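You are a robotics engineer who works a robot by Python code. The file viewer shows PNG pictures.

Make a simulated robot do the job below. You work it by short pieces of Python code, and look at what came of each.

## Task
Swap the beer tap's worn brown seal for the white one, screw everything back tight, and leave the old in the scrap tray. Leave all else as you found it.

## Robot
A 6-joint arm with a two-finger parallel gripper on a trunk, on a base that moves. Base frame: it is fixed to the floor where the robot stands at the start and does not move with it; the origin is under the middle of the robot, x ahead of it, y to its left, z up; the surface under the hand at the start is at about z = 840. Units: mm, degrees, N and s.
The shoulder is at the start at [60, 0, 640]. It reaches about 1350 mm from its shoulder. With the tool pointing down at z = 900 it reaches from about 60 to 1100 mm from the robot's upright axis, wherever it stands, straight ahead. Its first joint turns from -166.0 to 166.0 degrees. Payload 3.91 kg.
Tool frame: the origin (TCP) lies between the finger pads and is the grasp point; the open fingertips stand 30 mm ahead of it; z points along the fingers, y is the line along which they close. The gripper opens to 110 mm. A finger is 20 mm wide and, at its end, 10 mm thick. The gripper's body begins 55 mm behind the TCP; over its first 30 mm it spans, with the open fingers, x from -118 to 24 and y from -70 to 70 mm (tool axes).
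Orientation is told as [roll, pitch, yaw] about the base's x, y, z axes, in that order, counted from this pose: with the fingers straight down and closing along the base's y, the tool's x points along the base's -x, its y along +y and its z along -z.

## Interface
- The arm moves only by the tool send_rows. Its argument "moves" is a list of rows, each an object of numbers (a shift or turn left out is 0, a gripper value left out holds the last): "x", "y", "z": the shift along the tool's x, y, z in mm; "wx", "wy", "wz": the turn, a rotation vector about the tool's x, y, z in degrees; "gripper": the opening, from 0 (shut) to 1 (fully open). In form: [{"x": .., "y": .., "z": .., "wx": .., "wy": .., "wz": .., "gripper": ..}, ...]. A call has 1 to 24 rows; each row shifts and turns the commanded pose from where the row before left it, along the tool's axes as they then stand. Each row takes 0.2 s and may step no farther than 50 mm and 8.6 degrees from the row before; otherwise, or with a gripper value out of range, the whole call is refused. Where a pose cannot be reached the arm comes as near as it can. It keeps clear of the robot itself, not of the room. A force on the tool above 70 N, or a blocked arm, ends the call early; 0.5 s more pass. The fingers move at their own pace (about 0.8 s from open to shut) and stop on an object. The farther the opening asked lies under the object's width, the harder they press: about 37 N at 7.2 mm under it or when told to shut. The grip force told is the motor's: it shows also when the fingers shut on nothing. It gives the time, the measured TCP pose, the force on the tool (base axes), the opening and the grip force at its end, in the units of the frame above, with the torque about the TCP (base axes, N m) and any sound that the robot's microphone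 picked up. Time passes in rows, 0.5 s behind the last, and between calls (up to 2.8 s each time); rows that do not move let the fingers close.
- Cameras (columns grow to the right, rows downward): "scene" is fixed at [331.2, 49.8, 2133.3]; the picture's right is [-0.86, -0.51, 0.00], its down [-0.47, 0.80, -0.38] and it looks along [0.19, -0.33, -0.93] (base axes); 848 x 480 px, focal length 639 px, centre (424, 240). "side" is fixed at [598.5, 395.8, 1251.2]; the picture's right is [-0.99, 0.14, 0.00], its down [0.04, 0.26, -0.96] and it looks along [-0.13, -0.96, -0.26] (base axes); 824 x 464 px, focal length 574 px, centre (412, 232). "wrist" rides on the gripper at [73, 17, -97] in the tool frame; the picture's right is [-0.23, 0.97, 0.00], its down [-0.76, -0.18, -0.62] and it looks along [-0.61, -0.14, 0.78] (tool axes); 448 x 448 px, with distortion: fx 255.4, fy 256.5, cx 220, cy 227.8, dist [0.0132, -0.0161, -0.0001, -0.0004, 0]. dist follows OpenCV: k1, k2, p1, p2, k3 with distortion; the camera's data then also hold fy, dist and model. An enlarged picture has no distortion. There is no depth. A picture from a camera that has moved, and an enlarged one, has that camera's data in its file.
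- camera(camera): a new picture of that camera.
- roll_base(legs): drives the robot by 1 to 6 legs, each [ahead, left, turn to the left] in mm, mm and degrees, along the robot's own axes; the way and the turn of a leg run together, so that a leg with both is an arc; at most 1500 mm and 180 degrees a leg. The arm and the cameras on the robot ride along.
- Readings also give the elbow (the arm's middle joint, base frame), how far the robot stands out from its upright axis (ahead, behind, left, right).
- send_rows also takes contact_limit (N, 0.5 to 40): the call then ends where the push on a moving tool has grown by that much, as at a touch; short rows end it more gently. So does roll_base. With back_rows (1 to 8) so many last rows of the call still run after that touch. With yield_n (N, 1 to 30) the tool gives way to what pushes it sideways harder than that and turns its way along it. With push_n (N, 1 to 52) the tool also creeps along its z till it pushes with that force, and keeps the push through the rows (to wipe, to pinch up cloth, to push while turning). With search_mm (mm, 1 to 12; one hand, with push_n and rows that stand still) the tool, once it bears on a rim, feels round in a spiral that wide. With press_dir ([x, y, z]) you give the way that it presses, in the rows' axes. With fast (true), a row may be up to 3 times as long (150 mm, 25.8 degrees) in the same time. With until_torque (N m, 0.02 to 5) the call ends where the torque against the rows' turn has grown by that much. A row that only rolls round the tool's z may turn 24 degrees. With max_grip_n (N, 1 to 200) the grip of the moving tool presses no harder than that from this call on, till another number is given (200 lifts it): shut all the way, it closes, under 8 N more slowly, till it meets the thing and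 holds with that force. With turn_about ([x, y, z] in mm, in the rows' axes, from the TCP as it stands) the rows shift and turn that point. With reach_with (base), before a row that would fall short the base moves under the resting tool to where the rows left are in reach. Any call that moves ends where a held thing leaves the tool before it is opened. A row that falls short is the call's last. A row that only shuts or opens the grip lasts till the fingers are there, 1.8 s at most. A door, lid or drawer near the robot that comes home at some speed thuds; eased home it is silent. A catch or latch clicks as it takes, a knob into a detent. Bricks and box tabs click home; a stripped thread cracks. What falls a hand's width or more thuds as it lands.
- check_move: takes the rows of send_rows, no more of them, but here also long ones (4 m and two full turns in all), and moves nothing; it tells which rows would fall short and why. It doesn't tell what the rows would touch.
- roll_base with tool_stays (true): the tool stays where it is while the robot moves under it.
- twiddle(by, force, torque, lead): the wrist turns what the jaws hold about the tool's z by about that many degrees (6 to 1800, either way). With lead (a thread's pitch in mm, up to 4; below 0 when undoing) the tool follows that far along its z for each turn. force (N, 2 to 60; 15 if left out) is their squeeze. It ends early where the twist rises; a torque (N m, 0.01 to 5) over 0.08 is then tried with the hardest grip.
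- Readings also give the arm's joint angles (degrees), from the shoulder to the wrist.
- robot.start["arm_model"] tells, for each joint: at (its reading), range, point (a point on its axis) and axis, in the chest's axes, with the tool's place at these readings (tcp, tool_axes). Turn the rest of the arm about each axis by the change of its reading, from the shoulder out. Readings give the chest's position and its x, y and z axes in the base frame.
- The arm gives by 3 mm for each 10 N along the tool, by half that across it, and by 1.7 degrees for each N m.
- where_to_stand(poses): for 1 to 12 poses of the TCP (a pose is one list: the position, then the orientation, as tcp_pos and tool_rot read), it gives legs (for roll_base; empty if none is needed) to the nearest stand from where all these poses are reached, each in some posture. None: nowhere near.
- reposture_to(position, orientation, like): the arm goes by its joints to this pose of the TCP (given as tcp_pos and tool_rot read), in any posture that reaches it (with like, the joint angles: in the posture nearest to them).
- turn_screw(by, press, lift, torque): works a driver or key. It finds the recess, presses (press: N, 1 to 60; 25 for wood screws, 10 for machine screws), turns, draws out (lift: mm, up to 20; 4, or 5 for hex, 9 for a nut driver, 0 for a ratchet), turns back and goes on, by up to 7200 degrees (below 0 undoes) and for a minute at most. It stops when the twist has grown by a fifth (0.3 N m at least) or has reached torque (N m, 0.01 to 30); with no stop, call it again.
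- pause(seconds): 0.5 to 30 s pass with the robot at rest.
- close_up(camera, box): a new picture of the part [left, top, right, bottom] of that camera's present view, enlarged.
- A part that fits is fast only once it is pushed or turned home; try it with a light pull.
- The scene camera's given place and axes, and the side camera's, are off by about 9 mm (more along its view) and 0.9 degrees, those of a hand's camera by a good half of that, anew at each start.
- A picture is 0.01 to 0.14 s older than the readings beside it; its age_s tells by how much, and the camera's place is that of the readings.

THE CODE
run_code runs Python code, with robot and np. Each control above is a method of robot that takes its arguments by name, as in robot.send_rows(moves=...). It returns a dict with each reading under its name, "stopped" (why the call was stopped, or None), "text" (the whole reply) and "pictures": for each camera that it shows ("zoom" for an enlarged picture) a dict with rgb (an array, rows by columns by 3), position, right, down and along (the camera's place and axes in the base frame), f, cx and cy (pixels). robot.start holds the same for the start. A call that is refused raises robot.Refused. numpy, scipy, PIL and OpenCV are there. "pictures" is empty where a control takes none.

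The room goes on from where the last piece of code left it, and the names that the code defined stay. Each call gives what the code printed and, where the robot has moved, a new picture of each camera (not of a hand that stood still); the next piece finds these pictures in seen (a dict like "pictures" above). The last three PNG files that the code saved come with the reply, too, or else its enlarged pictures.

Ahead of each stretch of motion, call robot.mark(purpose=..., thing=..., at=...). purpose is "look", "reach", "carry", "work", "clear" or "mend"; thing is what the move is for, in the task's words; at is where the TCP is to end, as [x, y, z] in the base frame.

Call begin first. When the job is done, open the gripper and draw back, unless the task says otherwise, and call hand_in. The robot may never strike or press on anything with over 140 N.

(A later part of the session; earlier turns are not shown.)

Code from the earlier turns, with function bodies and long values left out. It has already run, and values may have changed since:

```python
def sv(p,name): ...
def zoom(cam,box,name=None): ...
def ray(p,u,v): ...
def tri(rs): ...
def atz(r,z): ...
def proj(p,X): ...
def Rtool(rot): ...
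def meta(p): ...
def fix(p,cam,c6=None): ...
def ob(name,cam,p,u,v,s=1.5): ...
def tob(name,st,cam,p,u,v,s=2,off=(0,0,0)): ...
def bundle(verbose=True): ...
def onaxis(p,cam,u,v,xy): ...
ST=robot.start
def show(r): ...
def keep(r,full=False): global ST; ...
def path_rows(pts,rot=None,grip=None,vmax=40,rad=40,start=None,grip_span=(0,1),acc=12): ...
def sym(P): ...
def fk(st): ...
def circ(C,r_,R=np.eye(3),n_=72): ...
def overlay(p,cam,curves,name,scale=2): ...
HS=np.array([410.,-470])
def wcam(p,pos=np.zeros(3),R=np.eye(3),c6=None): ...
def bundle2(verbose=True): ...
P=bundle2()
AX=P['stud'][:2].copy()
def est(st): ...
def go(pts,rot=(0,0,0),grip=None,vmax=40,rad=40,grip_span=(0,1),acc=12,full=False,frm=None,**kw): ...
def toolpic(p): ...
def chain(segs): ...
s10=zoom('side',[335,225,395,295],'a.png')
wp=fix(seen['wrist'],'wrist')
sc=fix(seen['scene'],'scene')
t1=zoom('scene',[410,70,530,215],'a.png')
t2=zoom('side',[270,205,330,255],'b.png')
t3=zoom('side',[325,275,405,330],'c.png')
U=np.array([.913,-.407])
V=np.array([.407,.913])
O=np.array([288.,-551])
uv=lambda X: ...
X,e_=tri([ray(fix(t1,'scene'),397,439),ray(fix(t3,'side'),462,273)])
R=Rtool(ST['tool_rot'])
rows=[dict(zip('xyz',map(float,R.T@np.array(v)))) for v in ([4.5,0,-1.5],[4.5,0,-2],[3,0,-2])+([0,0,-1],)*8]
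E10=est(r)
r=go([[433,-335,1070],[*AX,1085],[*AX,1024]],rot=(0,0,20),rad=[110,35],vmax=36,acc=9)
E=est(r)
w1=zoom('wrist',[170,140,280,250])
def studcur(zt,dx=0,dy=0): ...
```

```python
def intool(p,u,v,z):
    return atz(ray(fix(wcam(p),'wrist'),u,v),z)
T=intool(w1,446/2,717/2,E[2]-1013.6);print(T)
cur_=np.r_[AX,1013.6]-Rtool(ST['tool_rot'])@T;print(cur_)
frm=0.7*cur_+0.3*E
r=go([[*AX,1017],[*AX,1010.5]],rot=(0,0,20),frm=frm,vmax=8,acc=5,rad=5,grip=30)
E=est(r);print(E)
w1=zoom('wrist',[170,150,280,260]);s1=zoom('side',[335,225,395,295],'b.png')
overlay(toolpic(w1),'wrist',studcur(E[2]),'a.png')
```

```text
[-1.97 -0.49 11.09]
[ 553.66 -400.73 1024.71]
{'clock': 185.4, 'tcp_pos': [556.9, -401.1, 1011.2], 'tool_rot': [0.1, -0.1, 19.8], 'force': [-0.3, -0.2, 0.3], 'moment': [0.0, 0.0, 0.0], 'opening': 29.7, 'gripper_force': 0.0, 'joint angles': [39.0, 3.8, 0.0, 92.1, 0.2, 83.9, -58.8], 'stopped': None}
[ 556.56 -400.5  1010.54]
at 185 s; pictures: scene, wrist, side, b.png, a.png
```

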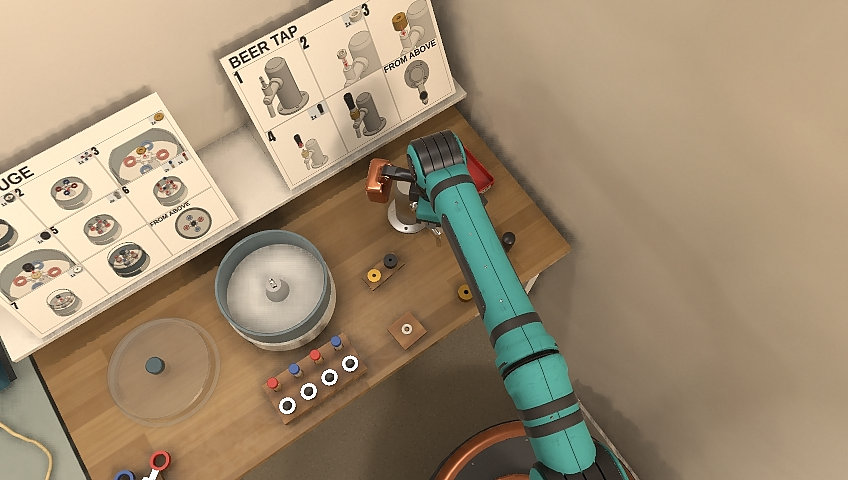

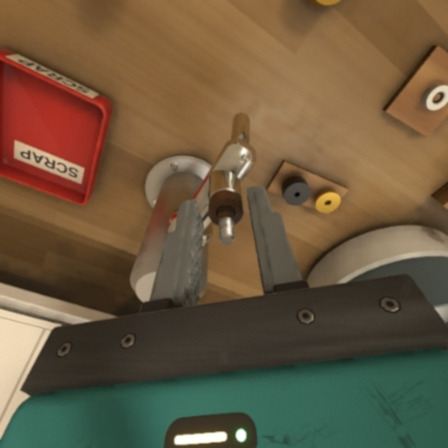

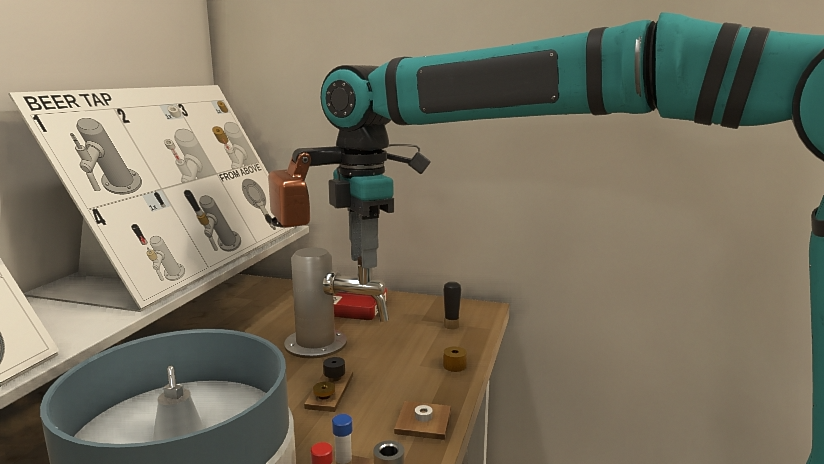

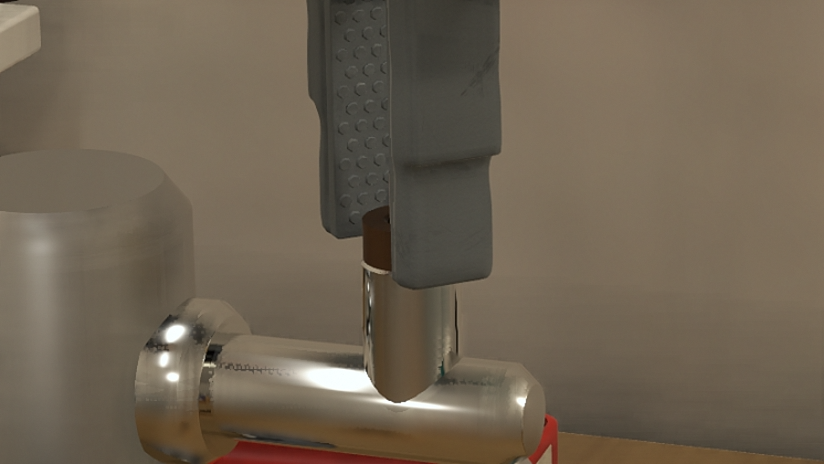

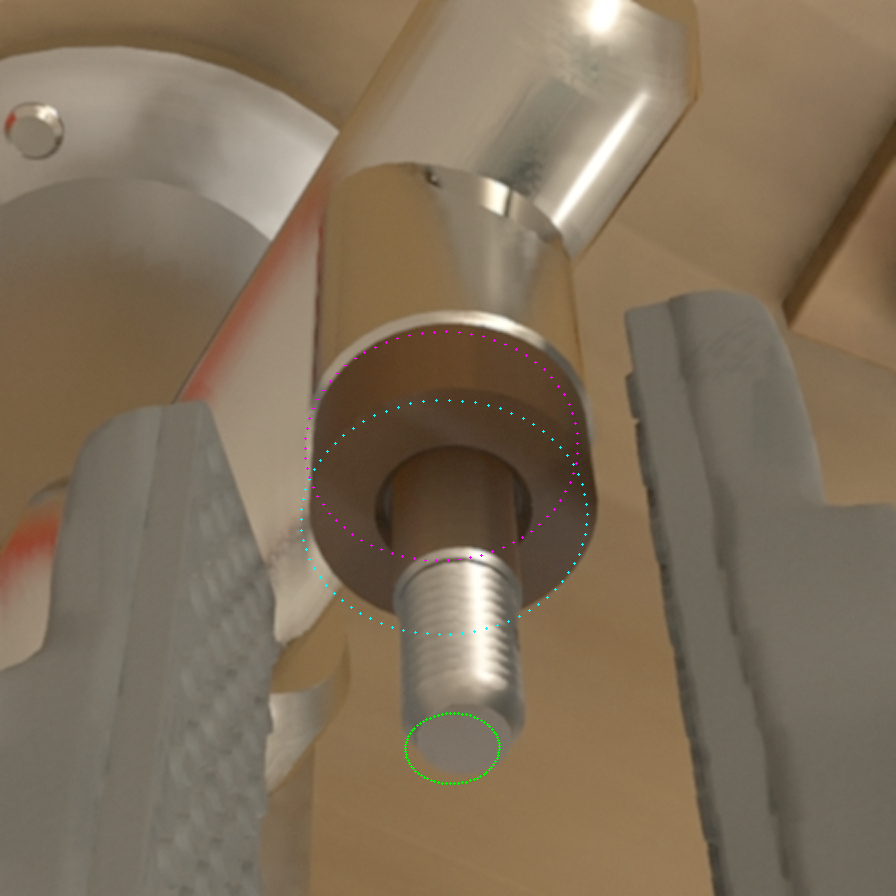

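```python
robot.mark(purpose='work',thing='worn brown seal',at=[*AX,1056])
r=keep(robot.send_rows(moves=[{'x':.4,'y':.5,'gripper':0},{'gripper':0},{}],max_grip_n=25))
ws_ref=zoom('wrist',[170,150,280,260],'a.png')
if 17<r['opening']<22.5 and r['gripper_force']>10:
    r=keep(robot.send_rows(moves=[{'z':-2},{'z':-4},{'z':-8},{'z':-10},{'z':-11},{'z':-11}],contact_limit=25),True)
s1=zoom('side',[325,190,405,290],'b.png')
```

```text
{'clock': 186.6, 'tcp_pos': [556.1, -399.6, 1009.4], 'tool_rot': [0.0, -0.2, 19.8], 'force': [0.7, 2.7, 0.7], 'moment': [0.03, -0.04, 0.0], 'opening': 19.7, 'gripper_force': 21.9, 'joint angles': [39.0, 3.7, 0.0, 92.2, 0.2, 83.7, -58.8], 'stopped': None}
clock: 189.1
tcp_pos: [556.1, -399.9, 1054.6]
tool_rot: [-0.1, -0.1, 19.9]
force: [1.0, 0.1, -0.2]
moment: [0.0, 0.01, 0.03]
opening: 19.7
gripper_force: 21.8
joint angles: [38.9, 3.7, 0.0, 87.7, 0.1, 88.3, -58.7]
elbow: [125.4, -54.6, 1226.5]
joints allow a turn about the tool's z of: [230.0, -110.0]
robot x, y, heading: [1.5, -0.5, 0.0]
stands out: [688.0, 305.0, 305.0, 460.0]
chest position: [61.4, -1.2, 640.0]
chest axes: [[1.0, 0.0, -0.0028], [0.0, 1.0, 0.0015], [0.0028, -0.0015, 1.0]]
at 189 s; pictures: scene, wrist, side, a.png, b.png
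```

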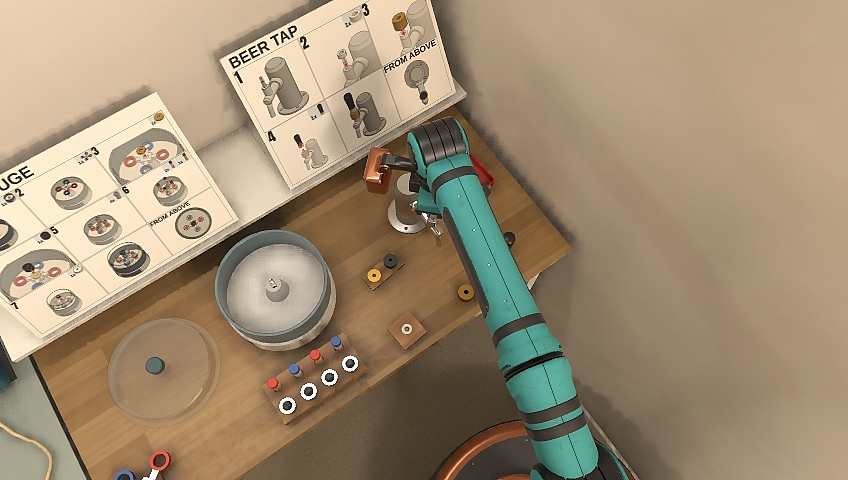

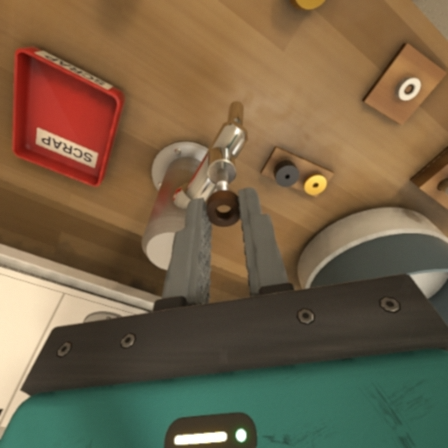

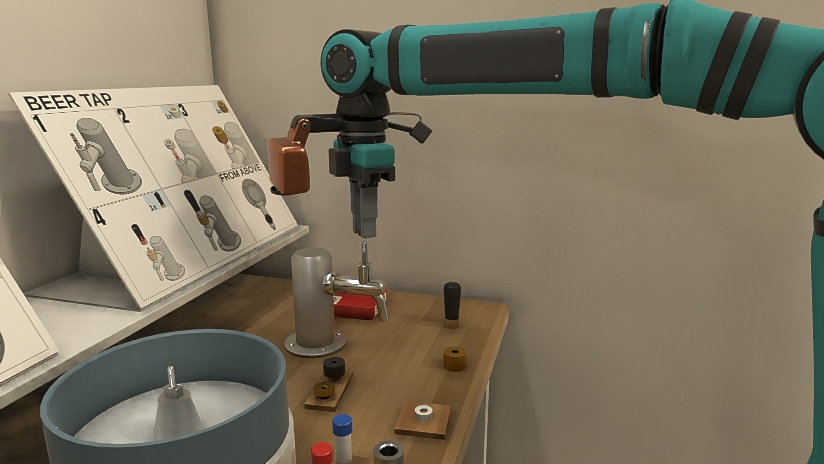

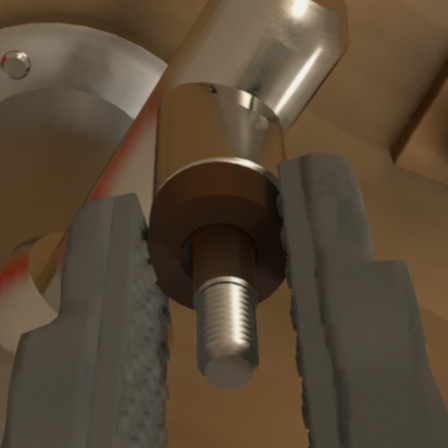

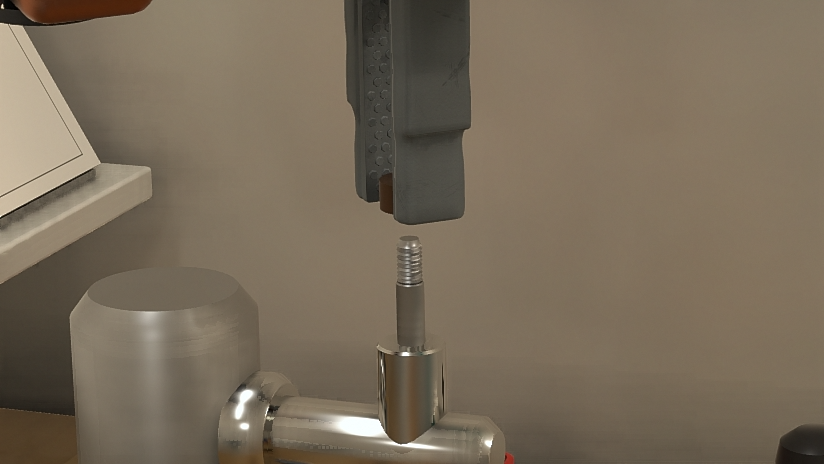

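```python
st12=ST;E12=est(ST)
ws_ref1=zoom('wrist',[170,150,280,260]);w12=zoom('wrist',[365,45,445,125],'c.png')
robot.mark(purpose='carry',thing='worn brown seal',at=[556,-560,874])
r=go([[556,-560,1060],[556,-560,882]],rot=(0,0,-20),rad=70,vmax=36,acc=9)
if r['stopped'] is None:
    r=keep(robot.send_rows(moves=[{'z':3},{'z':2}]+[{'z':1}]*7,contact_limit=2.5))
print(est(r))
w1=zoom('wrist',[110,100,340,330],'a.png');s1=zoom('side',[305,255,405,335],'b.png')
```

```text
{'clock': 192.0, 'tcp_pos': [556.2, -561.6, 885.1], 'tool_rot': [-0.2, -0.2, -20.1], 'force': [0.3, -0.1, -1.2], 'moment': [0.02, -0.03, -0.03], 'opening': 19.7, 'gripper_force': 21.9, 'joint angles': [48.6, 15.7, 0.0, 90.1, 0.0, 73.7, -28.5], 'stopped': None}
{'clock': 194.5, 'tcp_pos': [555.5, -560.8, 874.6], 'tool_rot': [-0.2, -0.2, -20.1], 'force': [-0.3, 0.2, 0.3], 'moment': [0.0, 0.03, 0.03], 'opening': 19.7, 'gripper_force': 21.9, 'joint angles': [48.5, 15.9, 0.0, 91.0, 0.0, 72.6, -28.5], 'stopped': "stopped in row 9: the force on the tool changed by as much as was asked; the commanded pose now lies on the row's line, as far along as the tool got"}
[ 556.35 -560.17  874.71]
at 194 s; pictures: scene, wrist, side, c.png, a.png, b.png
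```

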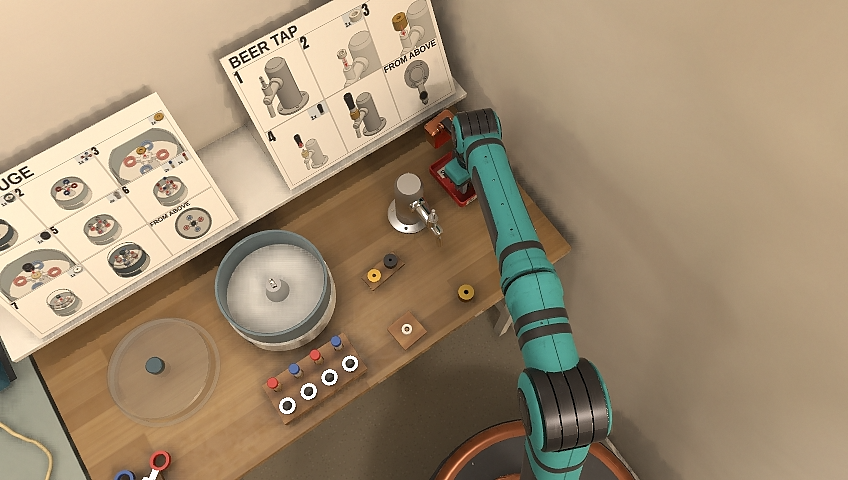

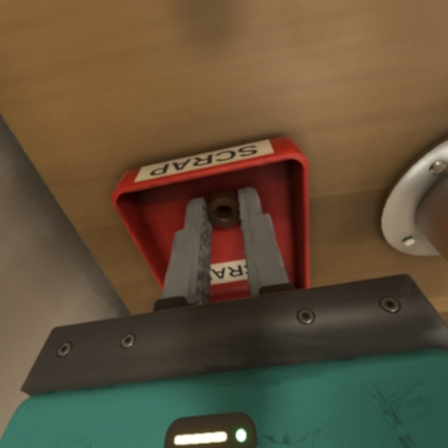

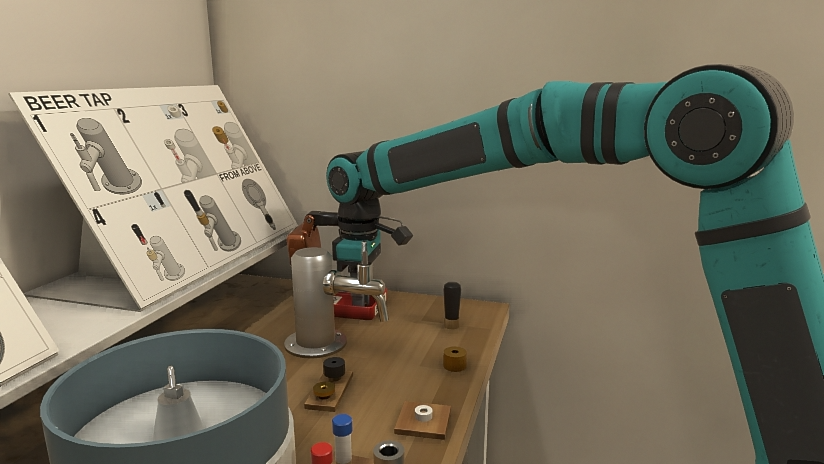

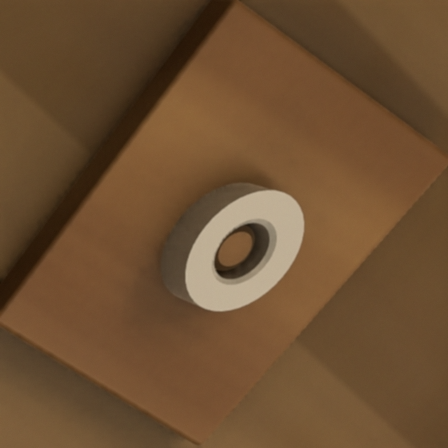

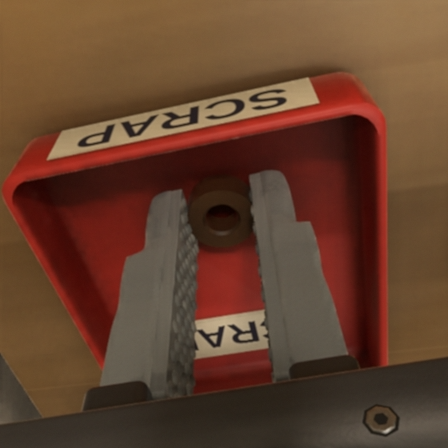

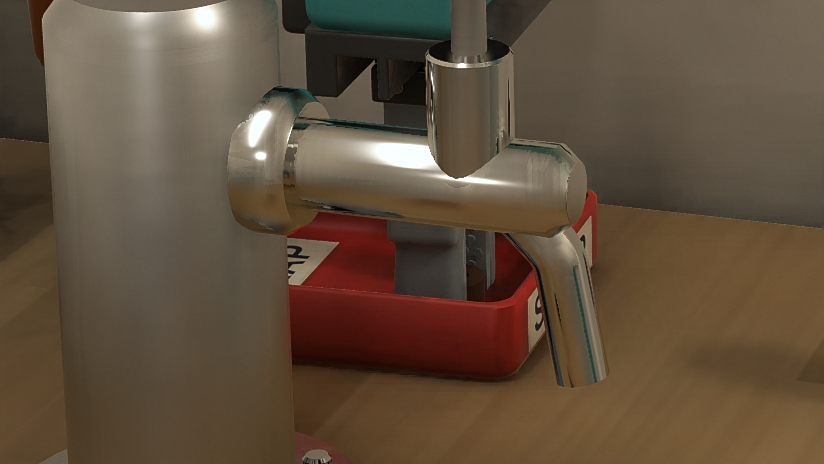

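```python
print('white seal',atz(ray(fix(wcam(w12,E12,Rtool(st12['tool_rot'])),'wrist'),245,250),856.9),P['seal'])
robot.mark(purpose='clear',thing='worn brown seal',at=[556,-560,930])
keep(robot.send_rows(moves=[{'gripper':24/110},{'gripper':36/110}]))
WS=P['seal'][:2].copy()
robot.mark(purpose='reach',thing='white seal',at=[*WS,878.5])
r=go([[555,-560,1075],[*WS,1065],[*WS,897]],rot=(0,0,90),rad=[100,130],vmax=42,acc=11)
E=est(r);print(E)
w1=zoom('wrist',[170,130,280,240])
overlay(toolpic(w1),'wrist',[circ([0,0,E[2]-856.9],10.5),circ([0,0,E[2]-847.4],10.5)],'a.png')
t1=zoom('scene',[410,130,510,215],'b.png')
```

```text
white seal [ 498.69 -205.51  856.9 ] [ 499.24 -205.63  856.7 ]
{'clock': 195.4, 'tcp_pos': [556.1, -561.5, 873.6], 'tool_rot': [0.2, -0.2, -20.0], 'force': [-0.6, 0.1, -0.8], 'moment': [0.01, 0.0, 0.02], 'opening': 35.6, 'gripper_force': 0.1, 'joint angles': [48.7, 15.9, 0.0, 90.9, 0.4, 72.8, -28.7], 'stopped': None}
{'clock': 199.8, 'tcp_pos': [501.0, -205.1, 898.0], 'tool_rot': [0.2, 0.1, 89.7], 'force': [-0.5, 0.4, -0.2], 'moment': [-0.01, 0.02, 0.0], 'opening': 35.6, 'gripper_force': 0.1, 'joint angles': [24.9, -9.2, 0.0, 117.6, -0.1, 71.6, -114.6], 'stopped': None}
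[ 501.57 -204.23  897.18]
at 200 s; pictures: scene, wrist, side, a.png, b.png
```

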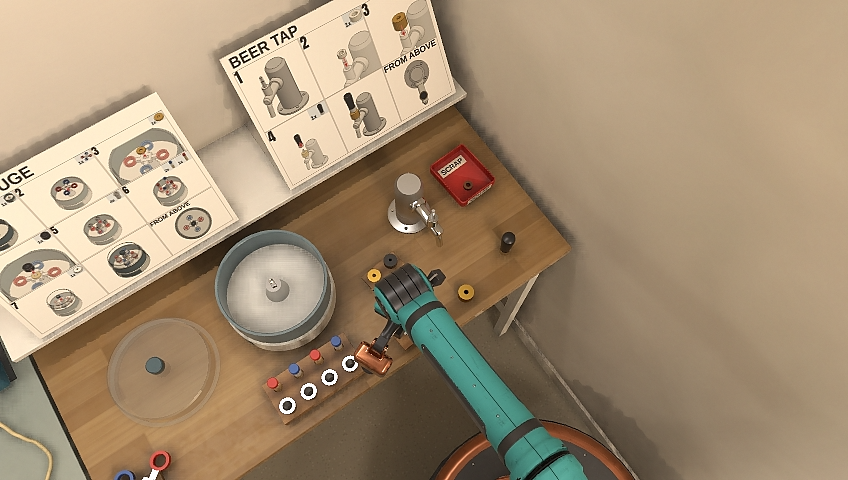

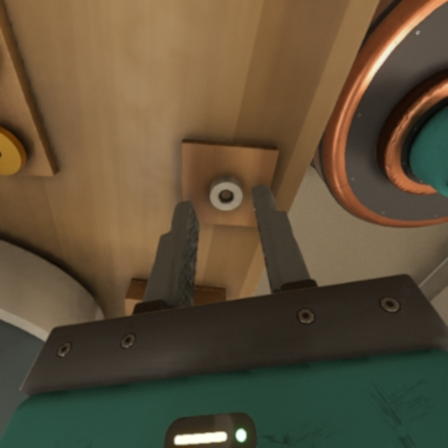

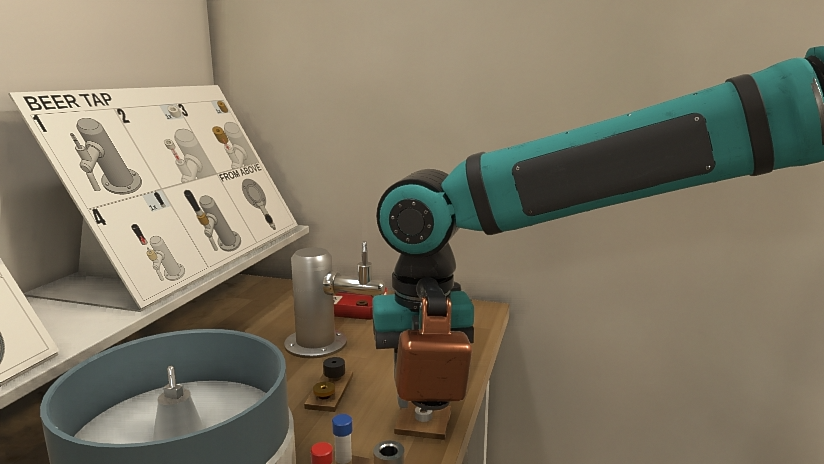

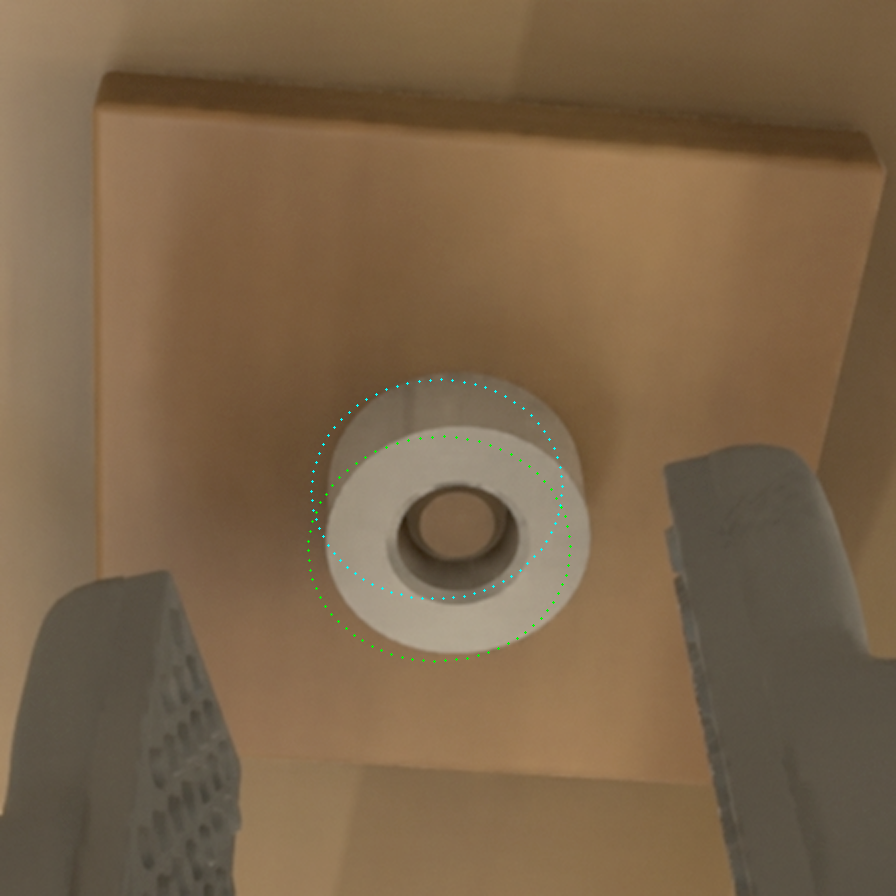

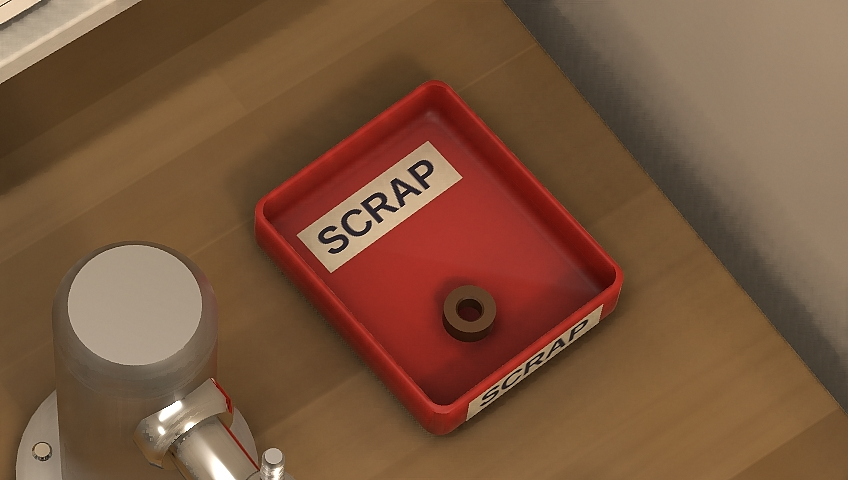

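```python
T=intool(w1,458/2,545/2,E[2]-856.9);print(T)
tg=E+Rtool(ST['tool_rot'])@T;print(tg)
r=go([[*tg[:2],888],[*tg[:2],878.7]],rot=(0,0,90),frm=E,vmax=8,acc=5,rad=6,grip=29)
r=keep(robot.send_rows(moves=[{'gripper':0},{}],max_grip_n=30))
E13=E=est(r);print(E)
w1=zoom('wrist',[170,150,280,260]);ww_ref=w1
overlay(toolpic(w1),'wrist',[circ([0,0,E[2]-856.9],10.5),circ([0,0,E[2]-847.4],10.5)],'a.png')
s1=zoom('side',[385,385,465,445],'b.png')
```

```text
[ 0.3   1.69 40.28]
[ 499.74 -204.58  856.91]
{'clock': 201.0, 'tcp_pos': [498.1, -205.9, 878.3], 'tool_rot': [-0.1, -0.3, 90.2], 'force': [-0.2, -0.6, -0.1], 'moment': [-0.01, 0.05, -0.02], 'opening': 28.9, 'gripper_force': 0.0, 'joint angles': [25.3, -8.9, 0.0, 119.4, 0.3, 69.5, -115.7], 'stopped': None}
{'clock': 202.4, 'tcp_pos': [498.2, -206.2, 878.1], 'tool_rot': [-0.1, 0.0, 90.3], 'force': [0.1, -0.6, 0.9], 'moment': [0.01, 0.0, -0.03], 'opening': 19.8, 'gripper_force': 28.1, 'joint angles': [25.3, -9.0, 0.0, 119.4, 0.1, 69.3, -115.6], 'stopped': None}
[ 498.9  -205.49  878.03]
at 202 s; pictures: scene, wrist, side, a.png, b.png
```

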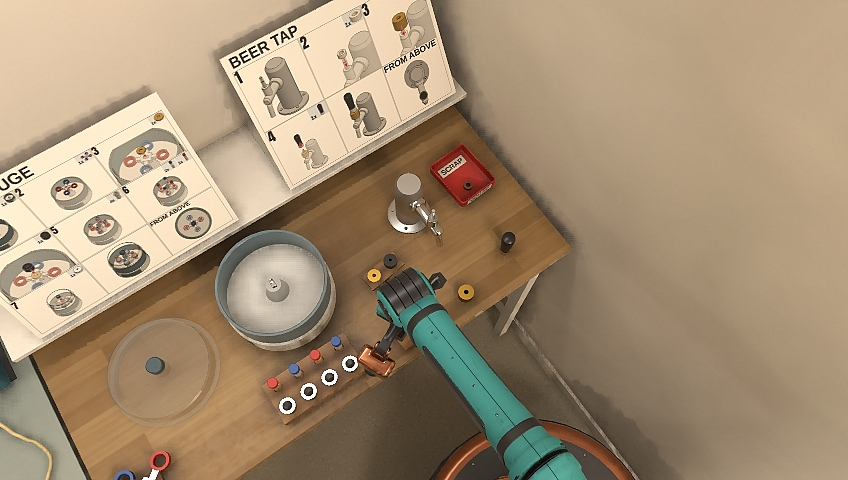

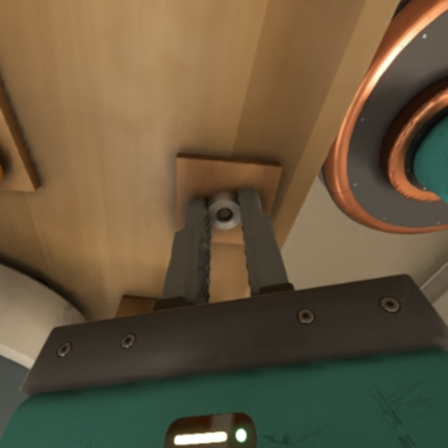

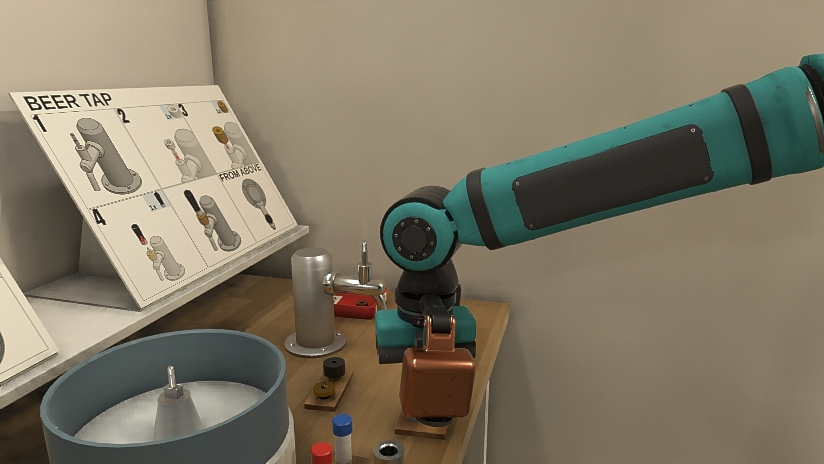

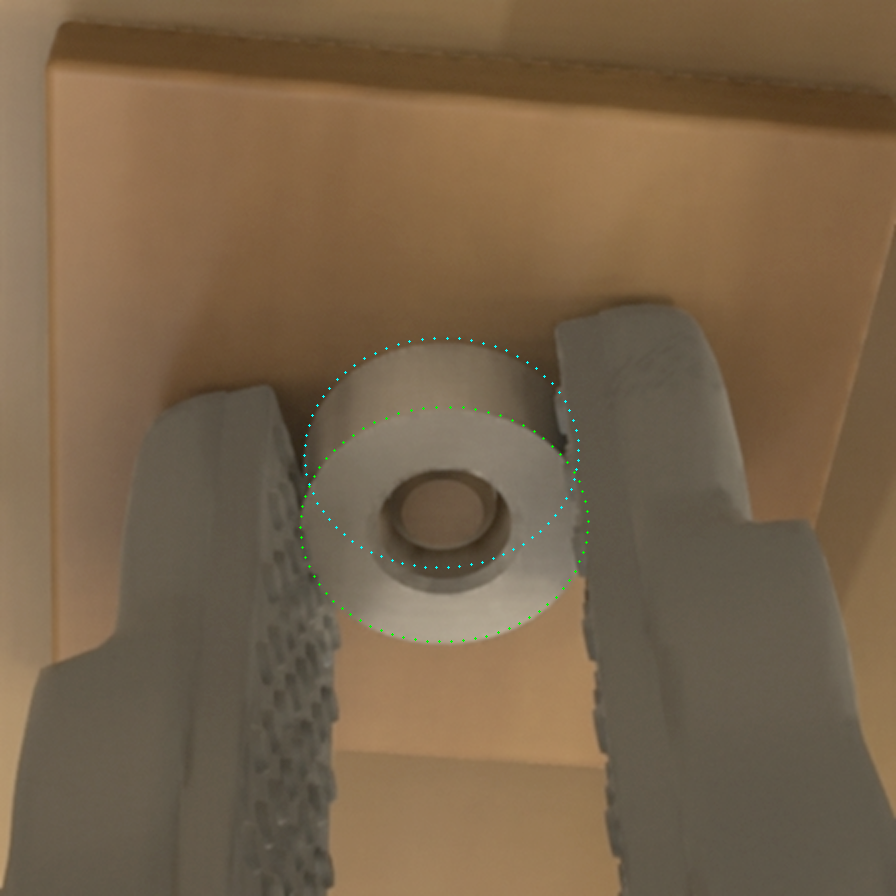

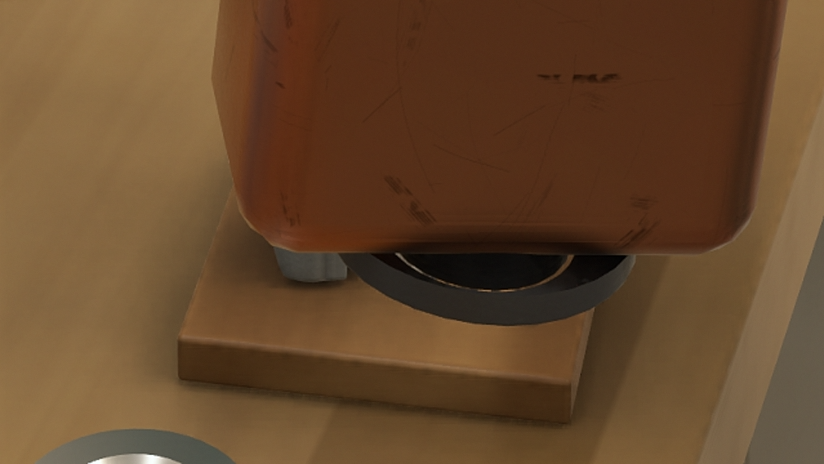

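```python
robot.mark(purpose='carry',thing='white seal',at=[*AX,1009.6])
r=go([[499,-205.5,1085],[*AX,1100],[*AX,1068]],rot=(0,0,90),rad=[130,25],vmax=36,acc=9)
E=est(r);print(E)
w1=zoom('wrist',[175,130,275,230])
overlay(toolpic(w1),'wrist',[circ([0,0,E[2]-1013.6],3,n_=24),circ([0,0,E[2]-978.3],11),circ([0,0,21.1],10.5)],'a.png')
s1=zoom('side',[335,205,395,275],'b.png')
```

```text
{'clock': 206.1, 'tcp_pos': [553.4, -402.8, 1067.2], 'tool_rot': [-0.1, -0.1, 89.8], 'force': [0.2, -0.3, -0.1], 'moment': [0.01, 0.01, -0.05], 'opening': 19.8, 'gripper_force': 28.1, 'joint angles': [39.3, 3.8, 0.0, 86.1, 0.2, 89.8, -129.1], 'stopped': None}
[ 553.19 -402.06 1067.88]
at 206 s; pictures: scene, wrist, side, a.png, b.png
```

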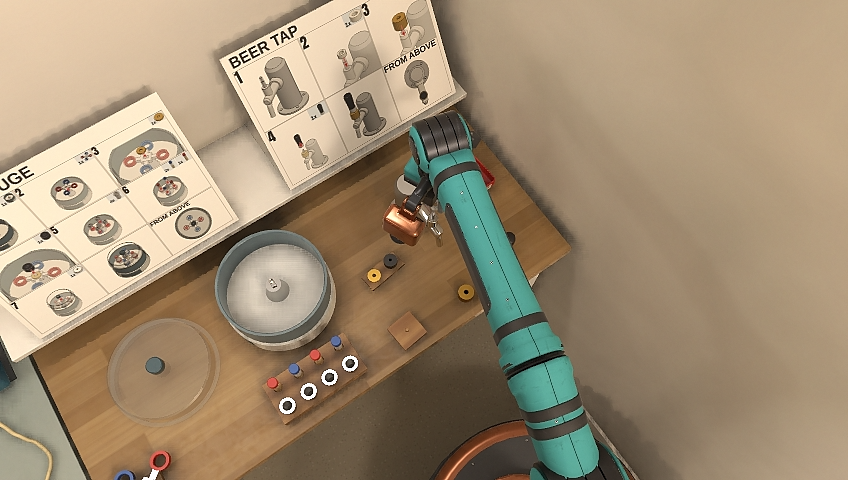

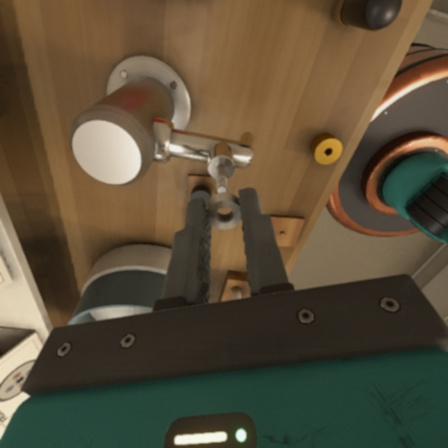

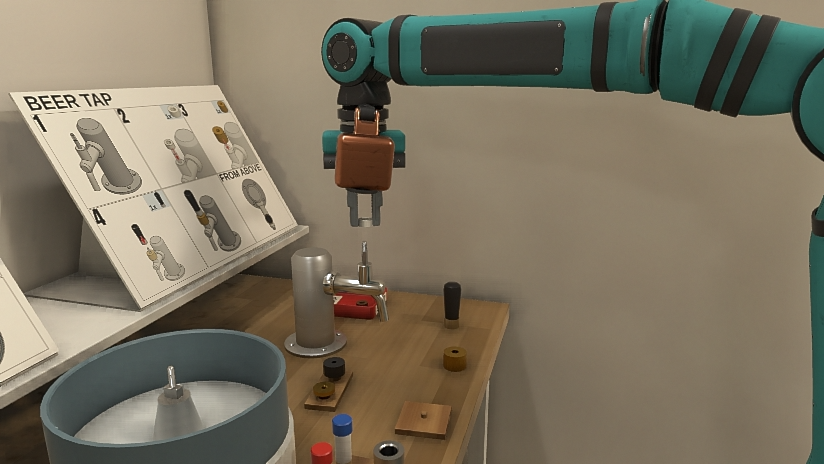

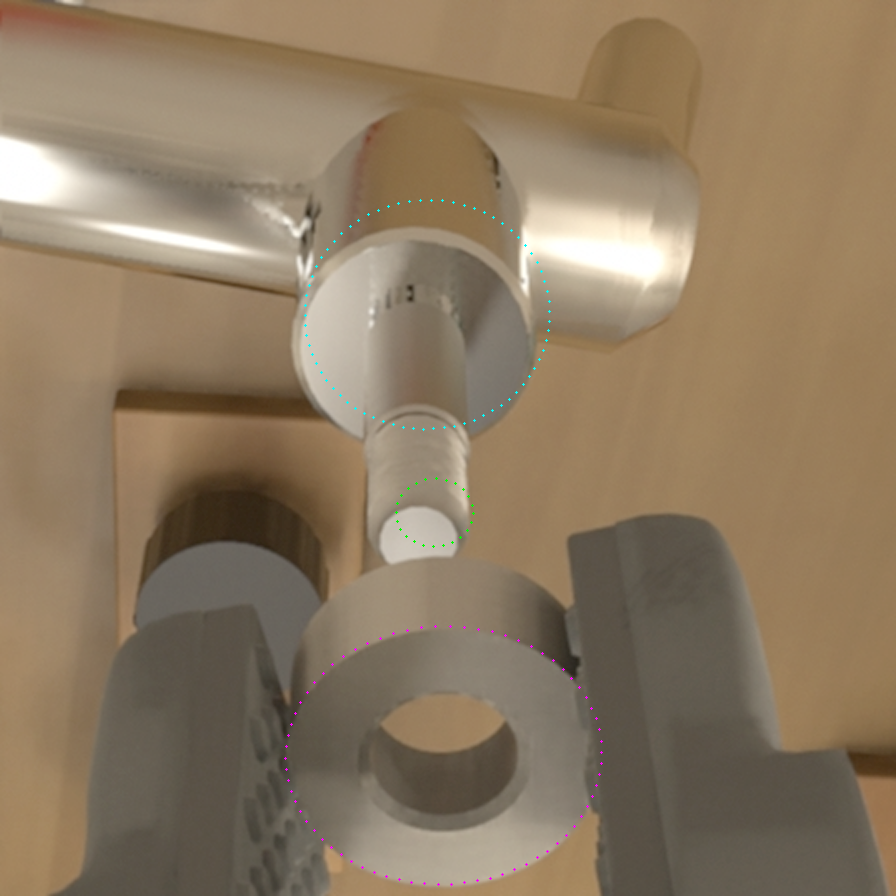

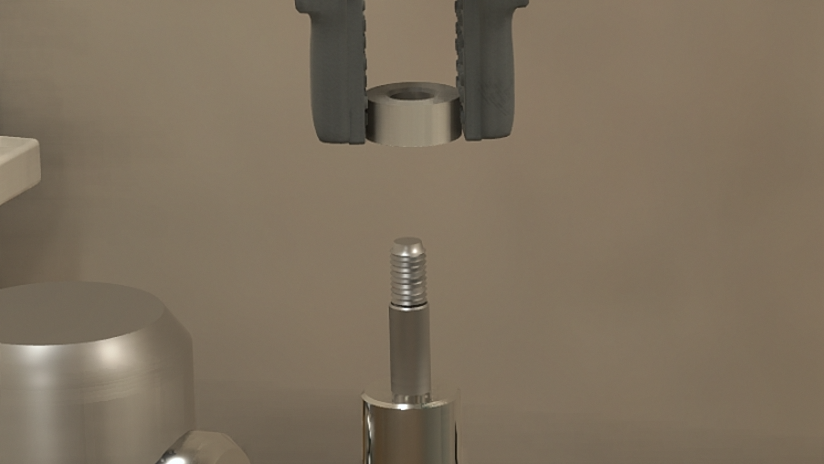

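```python
sp=onaxis(s1,'side',412,93,[555.6,-402.5]);print('seal top by side',sp)
zt=0.5*(E[2]+sp[2]+21.1)
T=intool(w1,419/2,540/2,zt-1013.6);print(zt,T,intool(w1,414/2,345/2,zt-978.3))
dv=Rtool(ST['tool_rot'])@T;print(dv)
frm=np.r_[AX-dv[:2],zt]
r=go([[*AX,1056],[*AX,1047.5]],rot=(0,0,90),frm=frm,vmax=7,acc=4,rad=6)
E=est(r);print(E)
w1=zoom('wrist',[175,140,275,240])
overlay(toolpic(w1),'wrist',[circ([0,0,E[2]-998.4],4.5,n_=24),circ([0,0,E[2]-978.3],11),circ([0,0,21.1],10.5)],'a.png')
s1=zoom('side',[335,215,395,285],'b.png')
```

```text
seal top by side [ 553.93 -402.41 1046.18]
1067.579752889221 [-1.97 -1.64 53.98] [-2.2  -1.68 89.28]
[  1.74   2.06 -53.97]
{'clock': 207.4, 'tcp_pos': [555.7, -399.4, 1048.3], 'tool_rot': [-0.1, -0.1, 89.8], 'force': [0.1, 0.4, 0.2], 'moment': [0.01, 0.02, -0.02], 'opening': 19.8, 'gripper_force': 28.7, 'joint angles': [39.0, 3.6, 0.0, 88.4, 0.2, 87.7, -128.8], 'stopped': None}
[ 555.11 -398.49 1047.82]
at 207 s; pictures: scene, wrist, side, a.png, b.png
```

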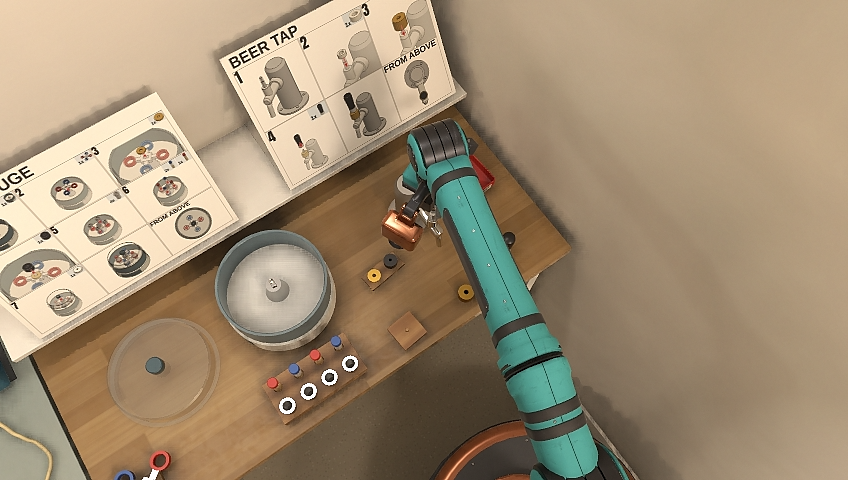

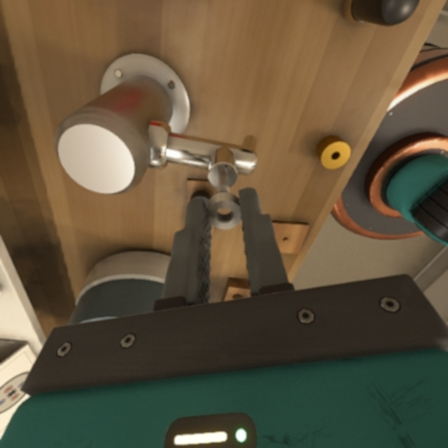

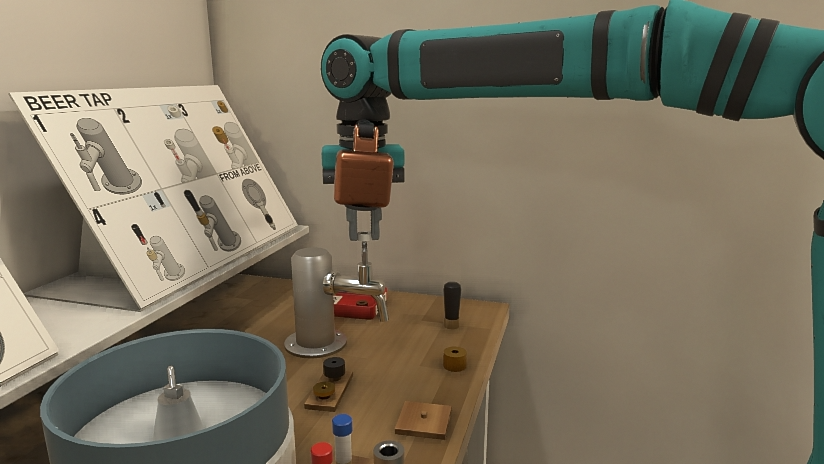

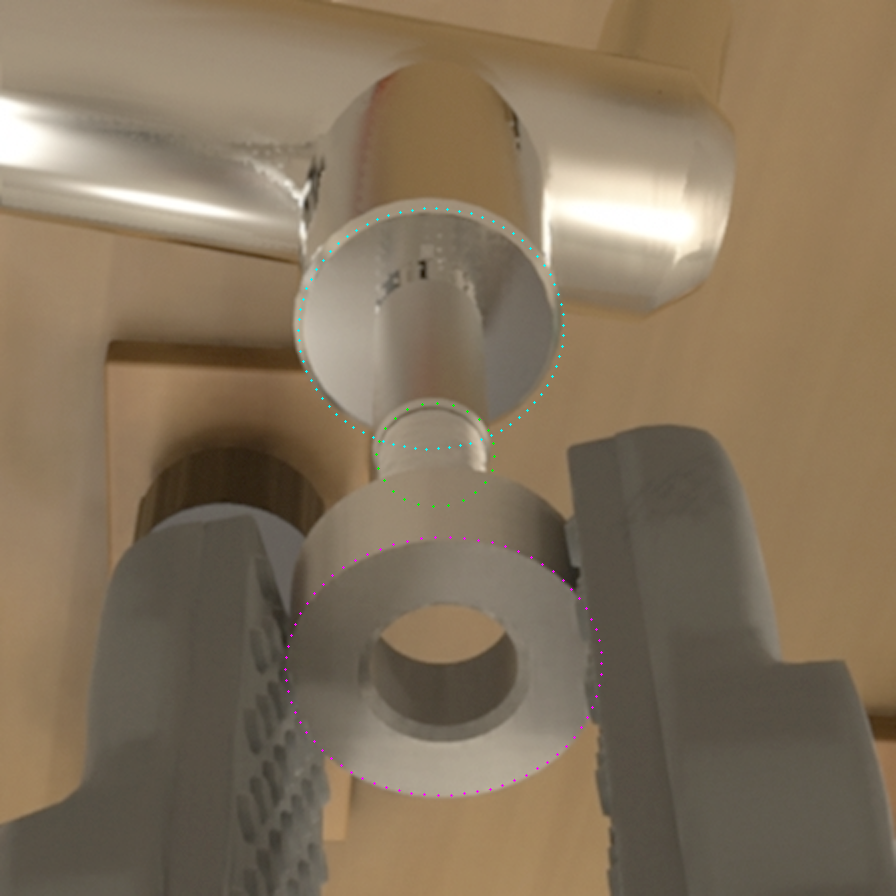

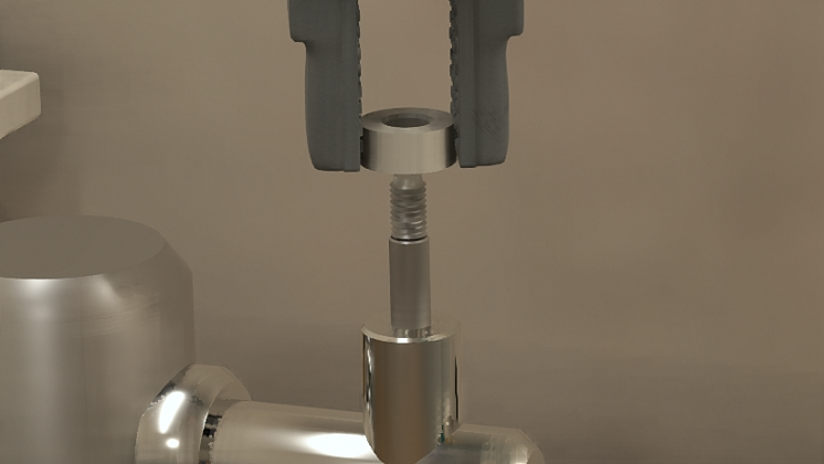

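```python
robot.mark(purpose='work',thing='white seal',at=[*AX,1009.6])
r=keep(robot.send_rows(moves=[{'x':.4,'y':-.1,'z':3}]+[{'z':4}]*8+[{'z':2}]*4,contact_limit=8),True)
E=est(r);print(E)
w1=zoom('wrist',[170,150,280,260],'a.png')
s1=zoom('side',[335,225,395,295],'b.png')
```

```text
clock: 210.7
tcp_pos: [556.4, -401.2, 1011.3]
tool_rot: [0.0, -0.1, 89.8]
force: [-0.3, -0.5, 1.8]
moment: [0.01, 0.02, -0.01]
opening: 19.8
gripper_force: 28.6
joint angles: [39.0, 3.7, 0.0, 92.2, 0.2, 83.8, -128.8]
elbow: [123.5, -52.5, 1228.5]
joints allow a turn about the tool's z of: [300.0, -40.0]
robot x, y, heading: [1.5, -0.5, 0.0]
stands out: [617.0, 305.0, 305.0, 501.0]
chest position: [61.1, -1.5, 638.8]
chest axes: [[1.0, 0.0, -0.0027], [0.0, 1.0, 0.0014], [0.0027, -0.0014, 1.0]]
stopped in row 13: the force on the tool changed by as much as was asked; the commanded pose now lies on the row's line, as far along as the tool got
[ 556.44 -400.05 1010.46]
at 211 s; pictures: scene, wrist, side, a.png, b.png
```

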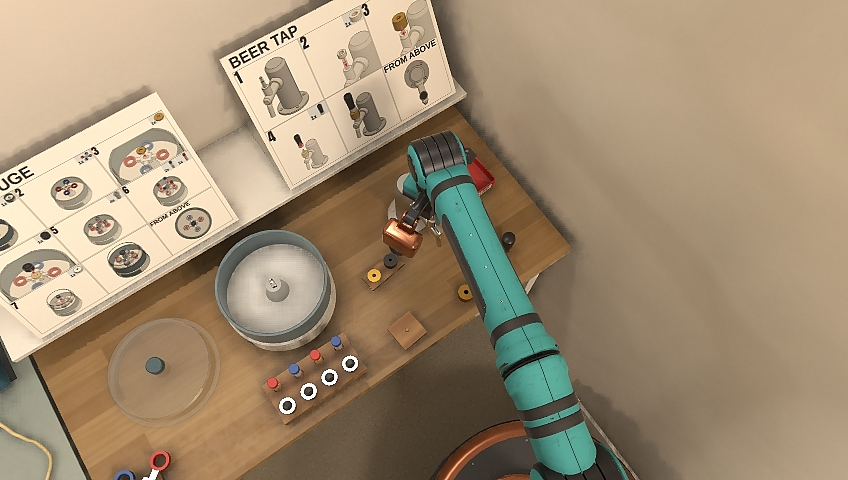

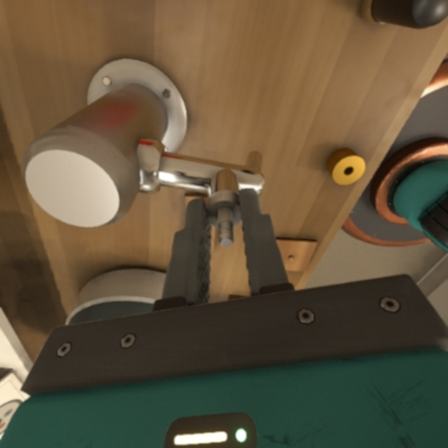

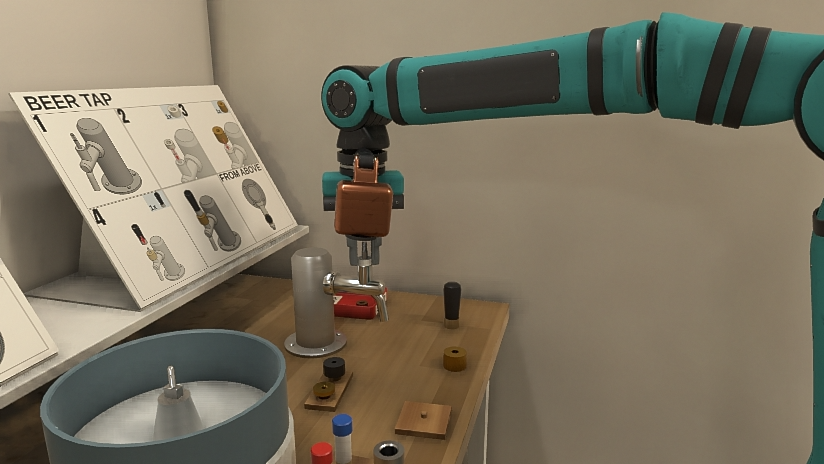

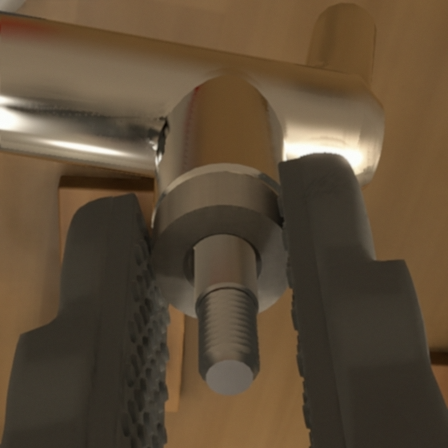

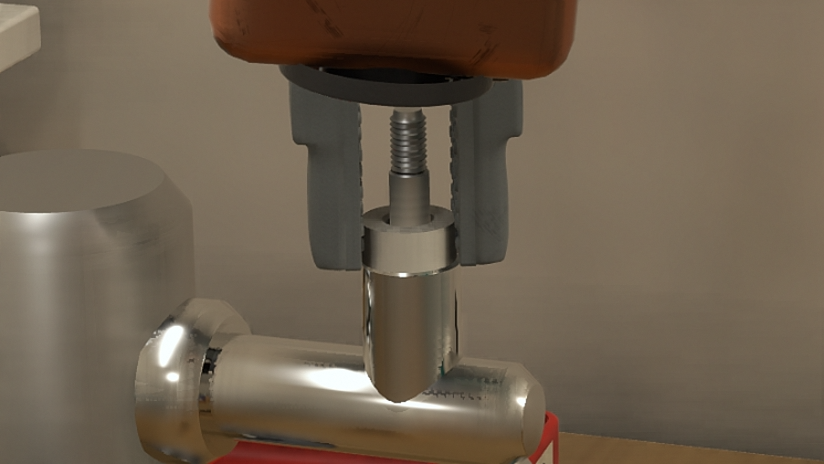

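```python
robot.mark(purpose='clear',thing='white seal',at=[*AX,1060])
keep(robot.send_rows(moves=[{'gripper':25/110},{'gripper':40/110}]))
robot.mark(purpose='reach',thing='brass collar',at=[433,-335.3,872])
r=go([[*AX,1085],[433,-335.3,1070],[433,-335.3,900]],rot=(0,0,90),rad=[35,90],vmax=36,acc=9,grip=50,grip_span=(0,.3))
E=est(r);print(E)
w1=zoom('wrist',[165,130,285,250])
overlay(toolpic(w1),'wrist',[circ([0,0,E[2]-862.9],16.5),circ([0,0,E[2]-840],16.5)],'a.png')
s1=zoom('side',[335,225,395,295],'b.png');c1=zoom('scene',[395,185,475,245],'c.png')
```

```text
{'clock': 211.4, 'tcp_pos': [556.1, -401.1, 1011.2], 'tool_rot': [0.0, -0.1, 89.8], 'force': [0.4, -0.1, 1.1], 'moment': [0.04, 0.03, 0.0], 'opening': 40.5, 'gripper_force': 0.1, 'joint angles': [39.0, 3.7, 0.0, 92.2, 0.2, 83.9, -128.9], 'stopped': None}
{'clock': 214.5, 'tcp_pos': [431.9, -336.0, 899.9], 'tool_rot': [-0.1, 0.0, 90.2], 'force': [0.0, 1.0, 0.3], 'moment': [0.04, 0.0, 0.03], 'opening': 48.5, 'gripper_force': 0.0, 'joint angles': [42.1, -7.9, 0.0, 116.2, 0.0, 71.5, -132.3], 'stopped': None}
[ 432.66 -334.9   899.83]
at 215 s; pictures: scene, wrist, side, a.png, b.png, c.png
```

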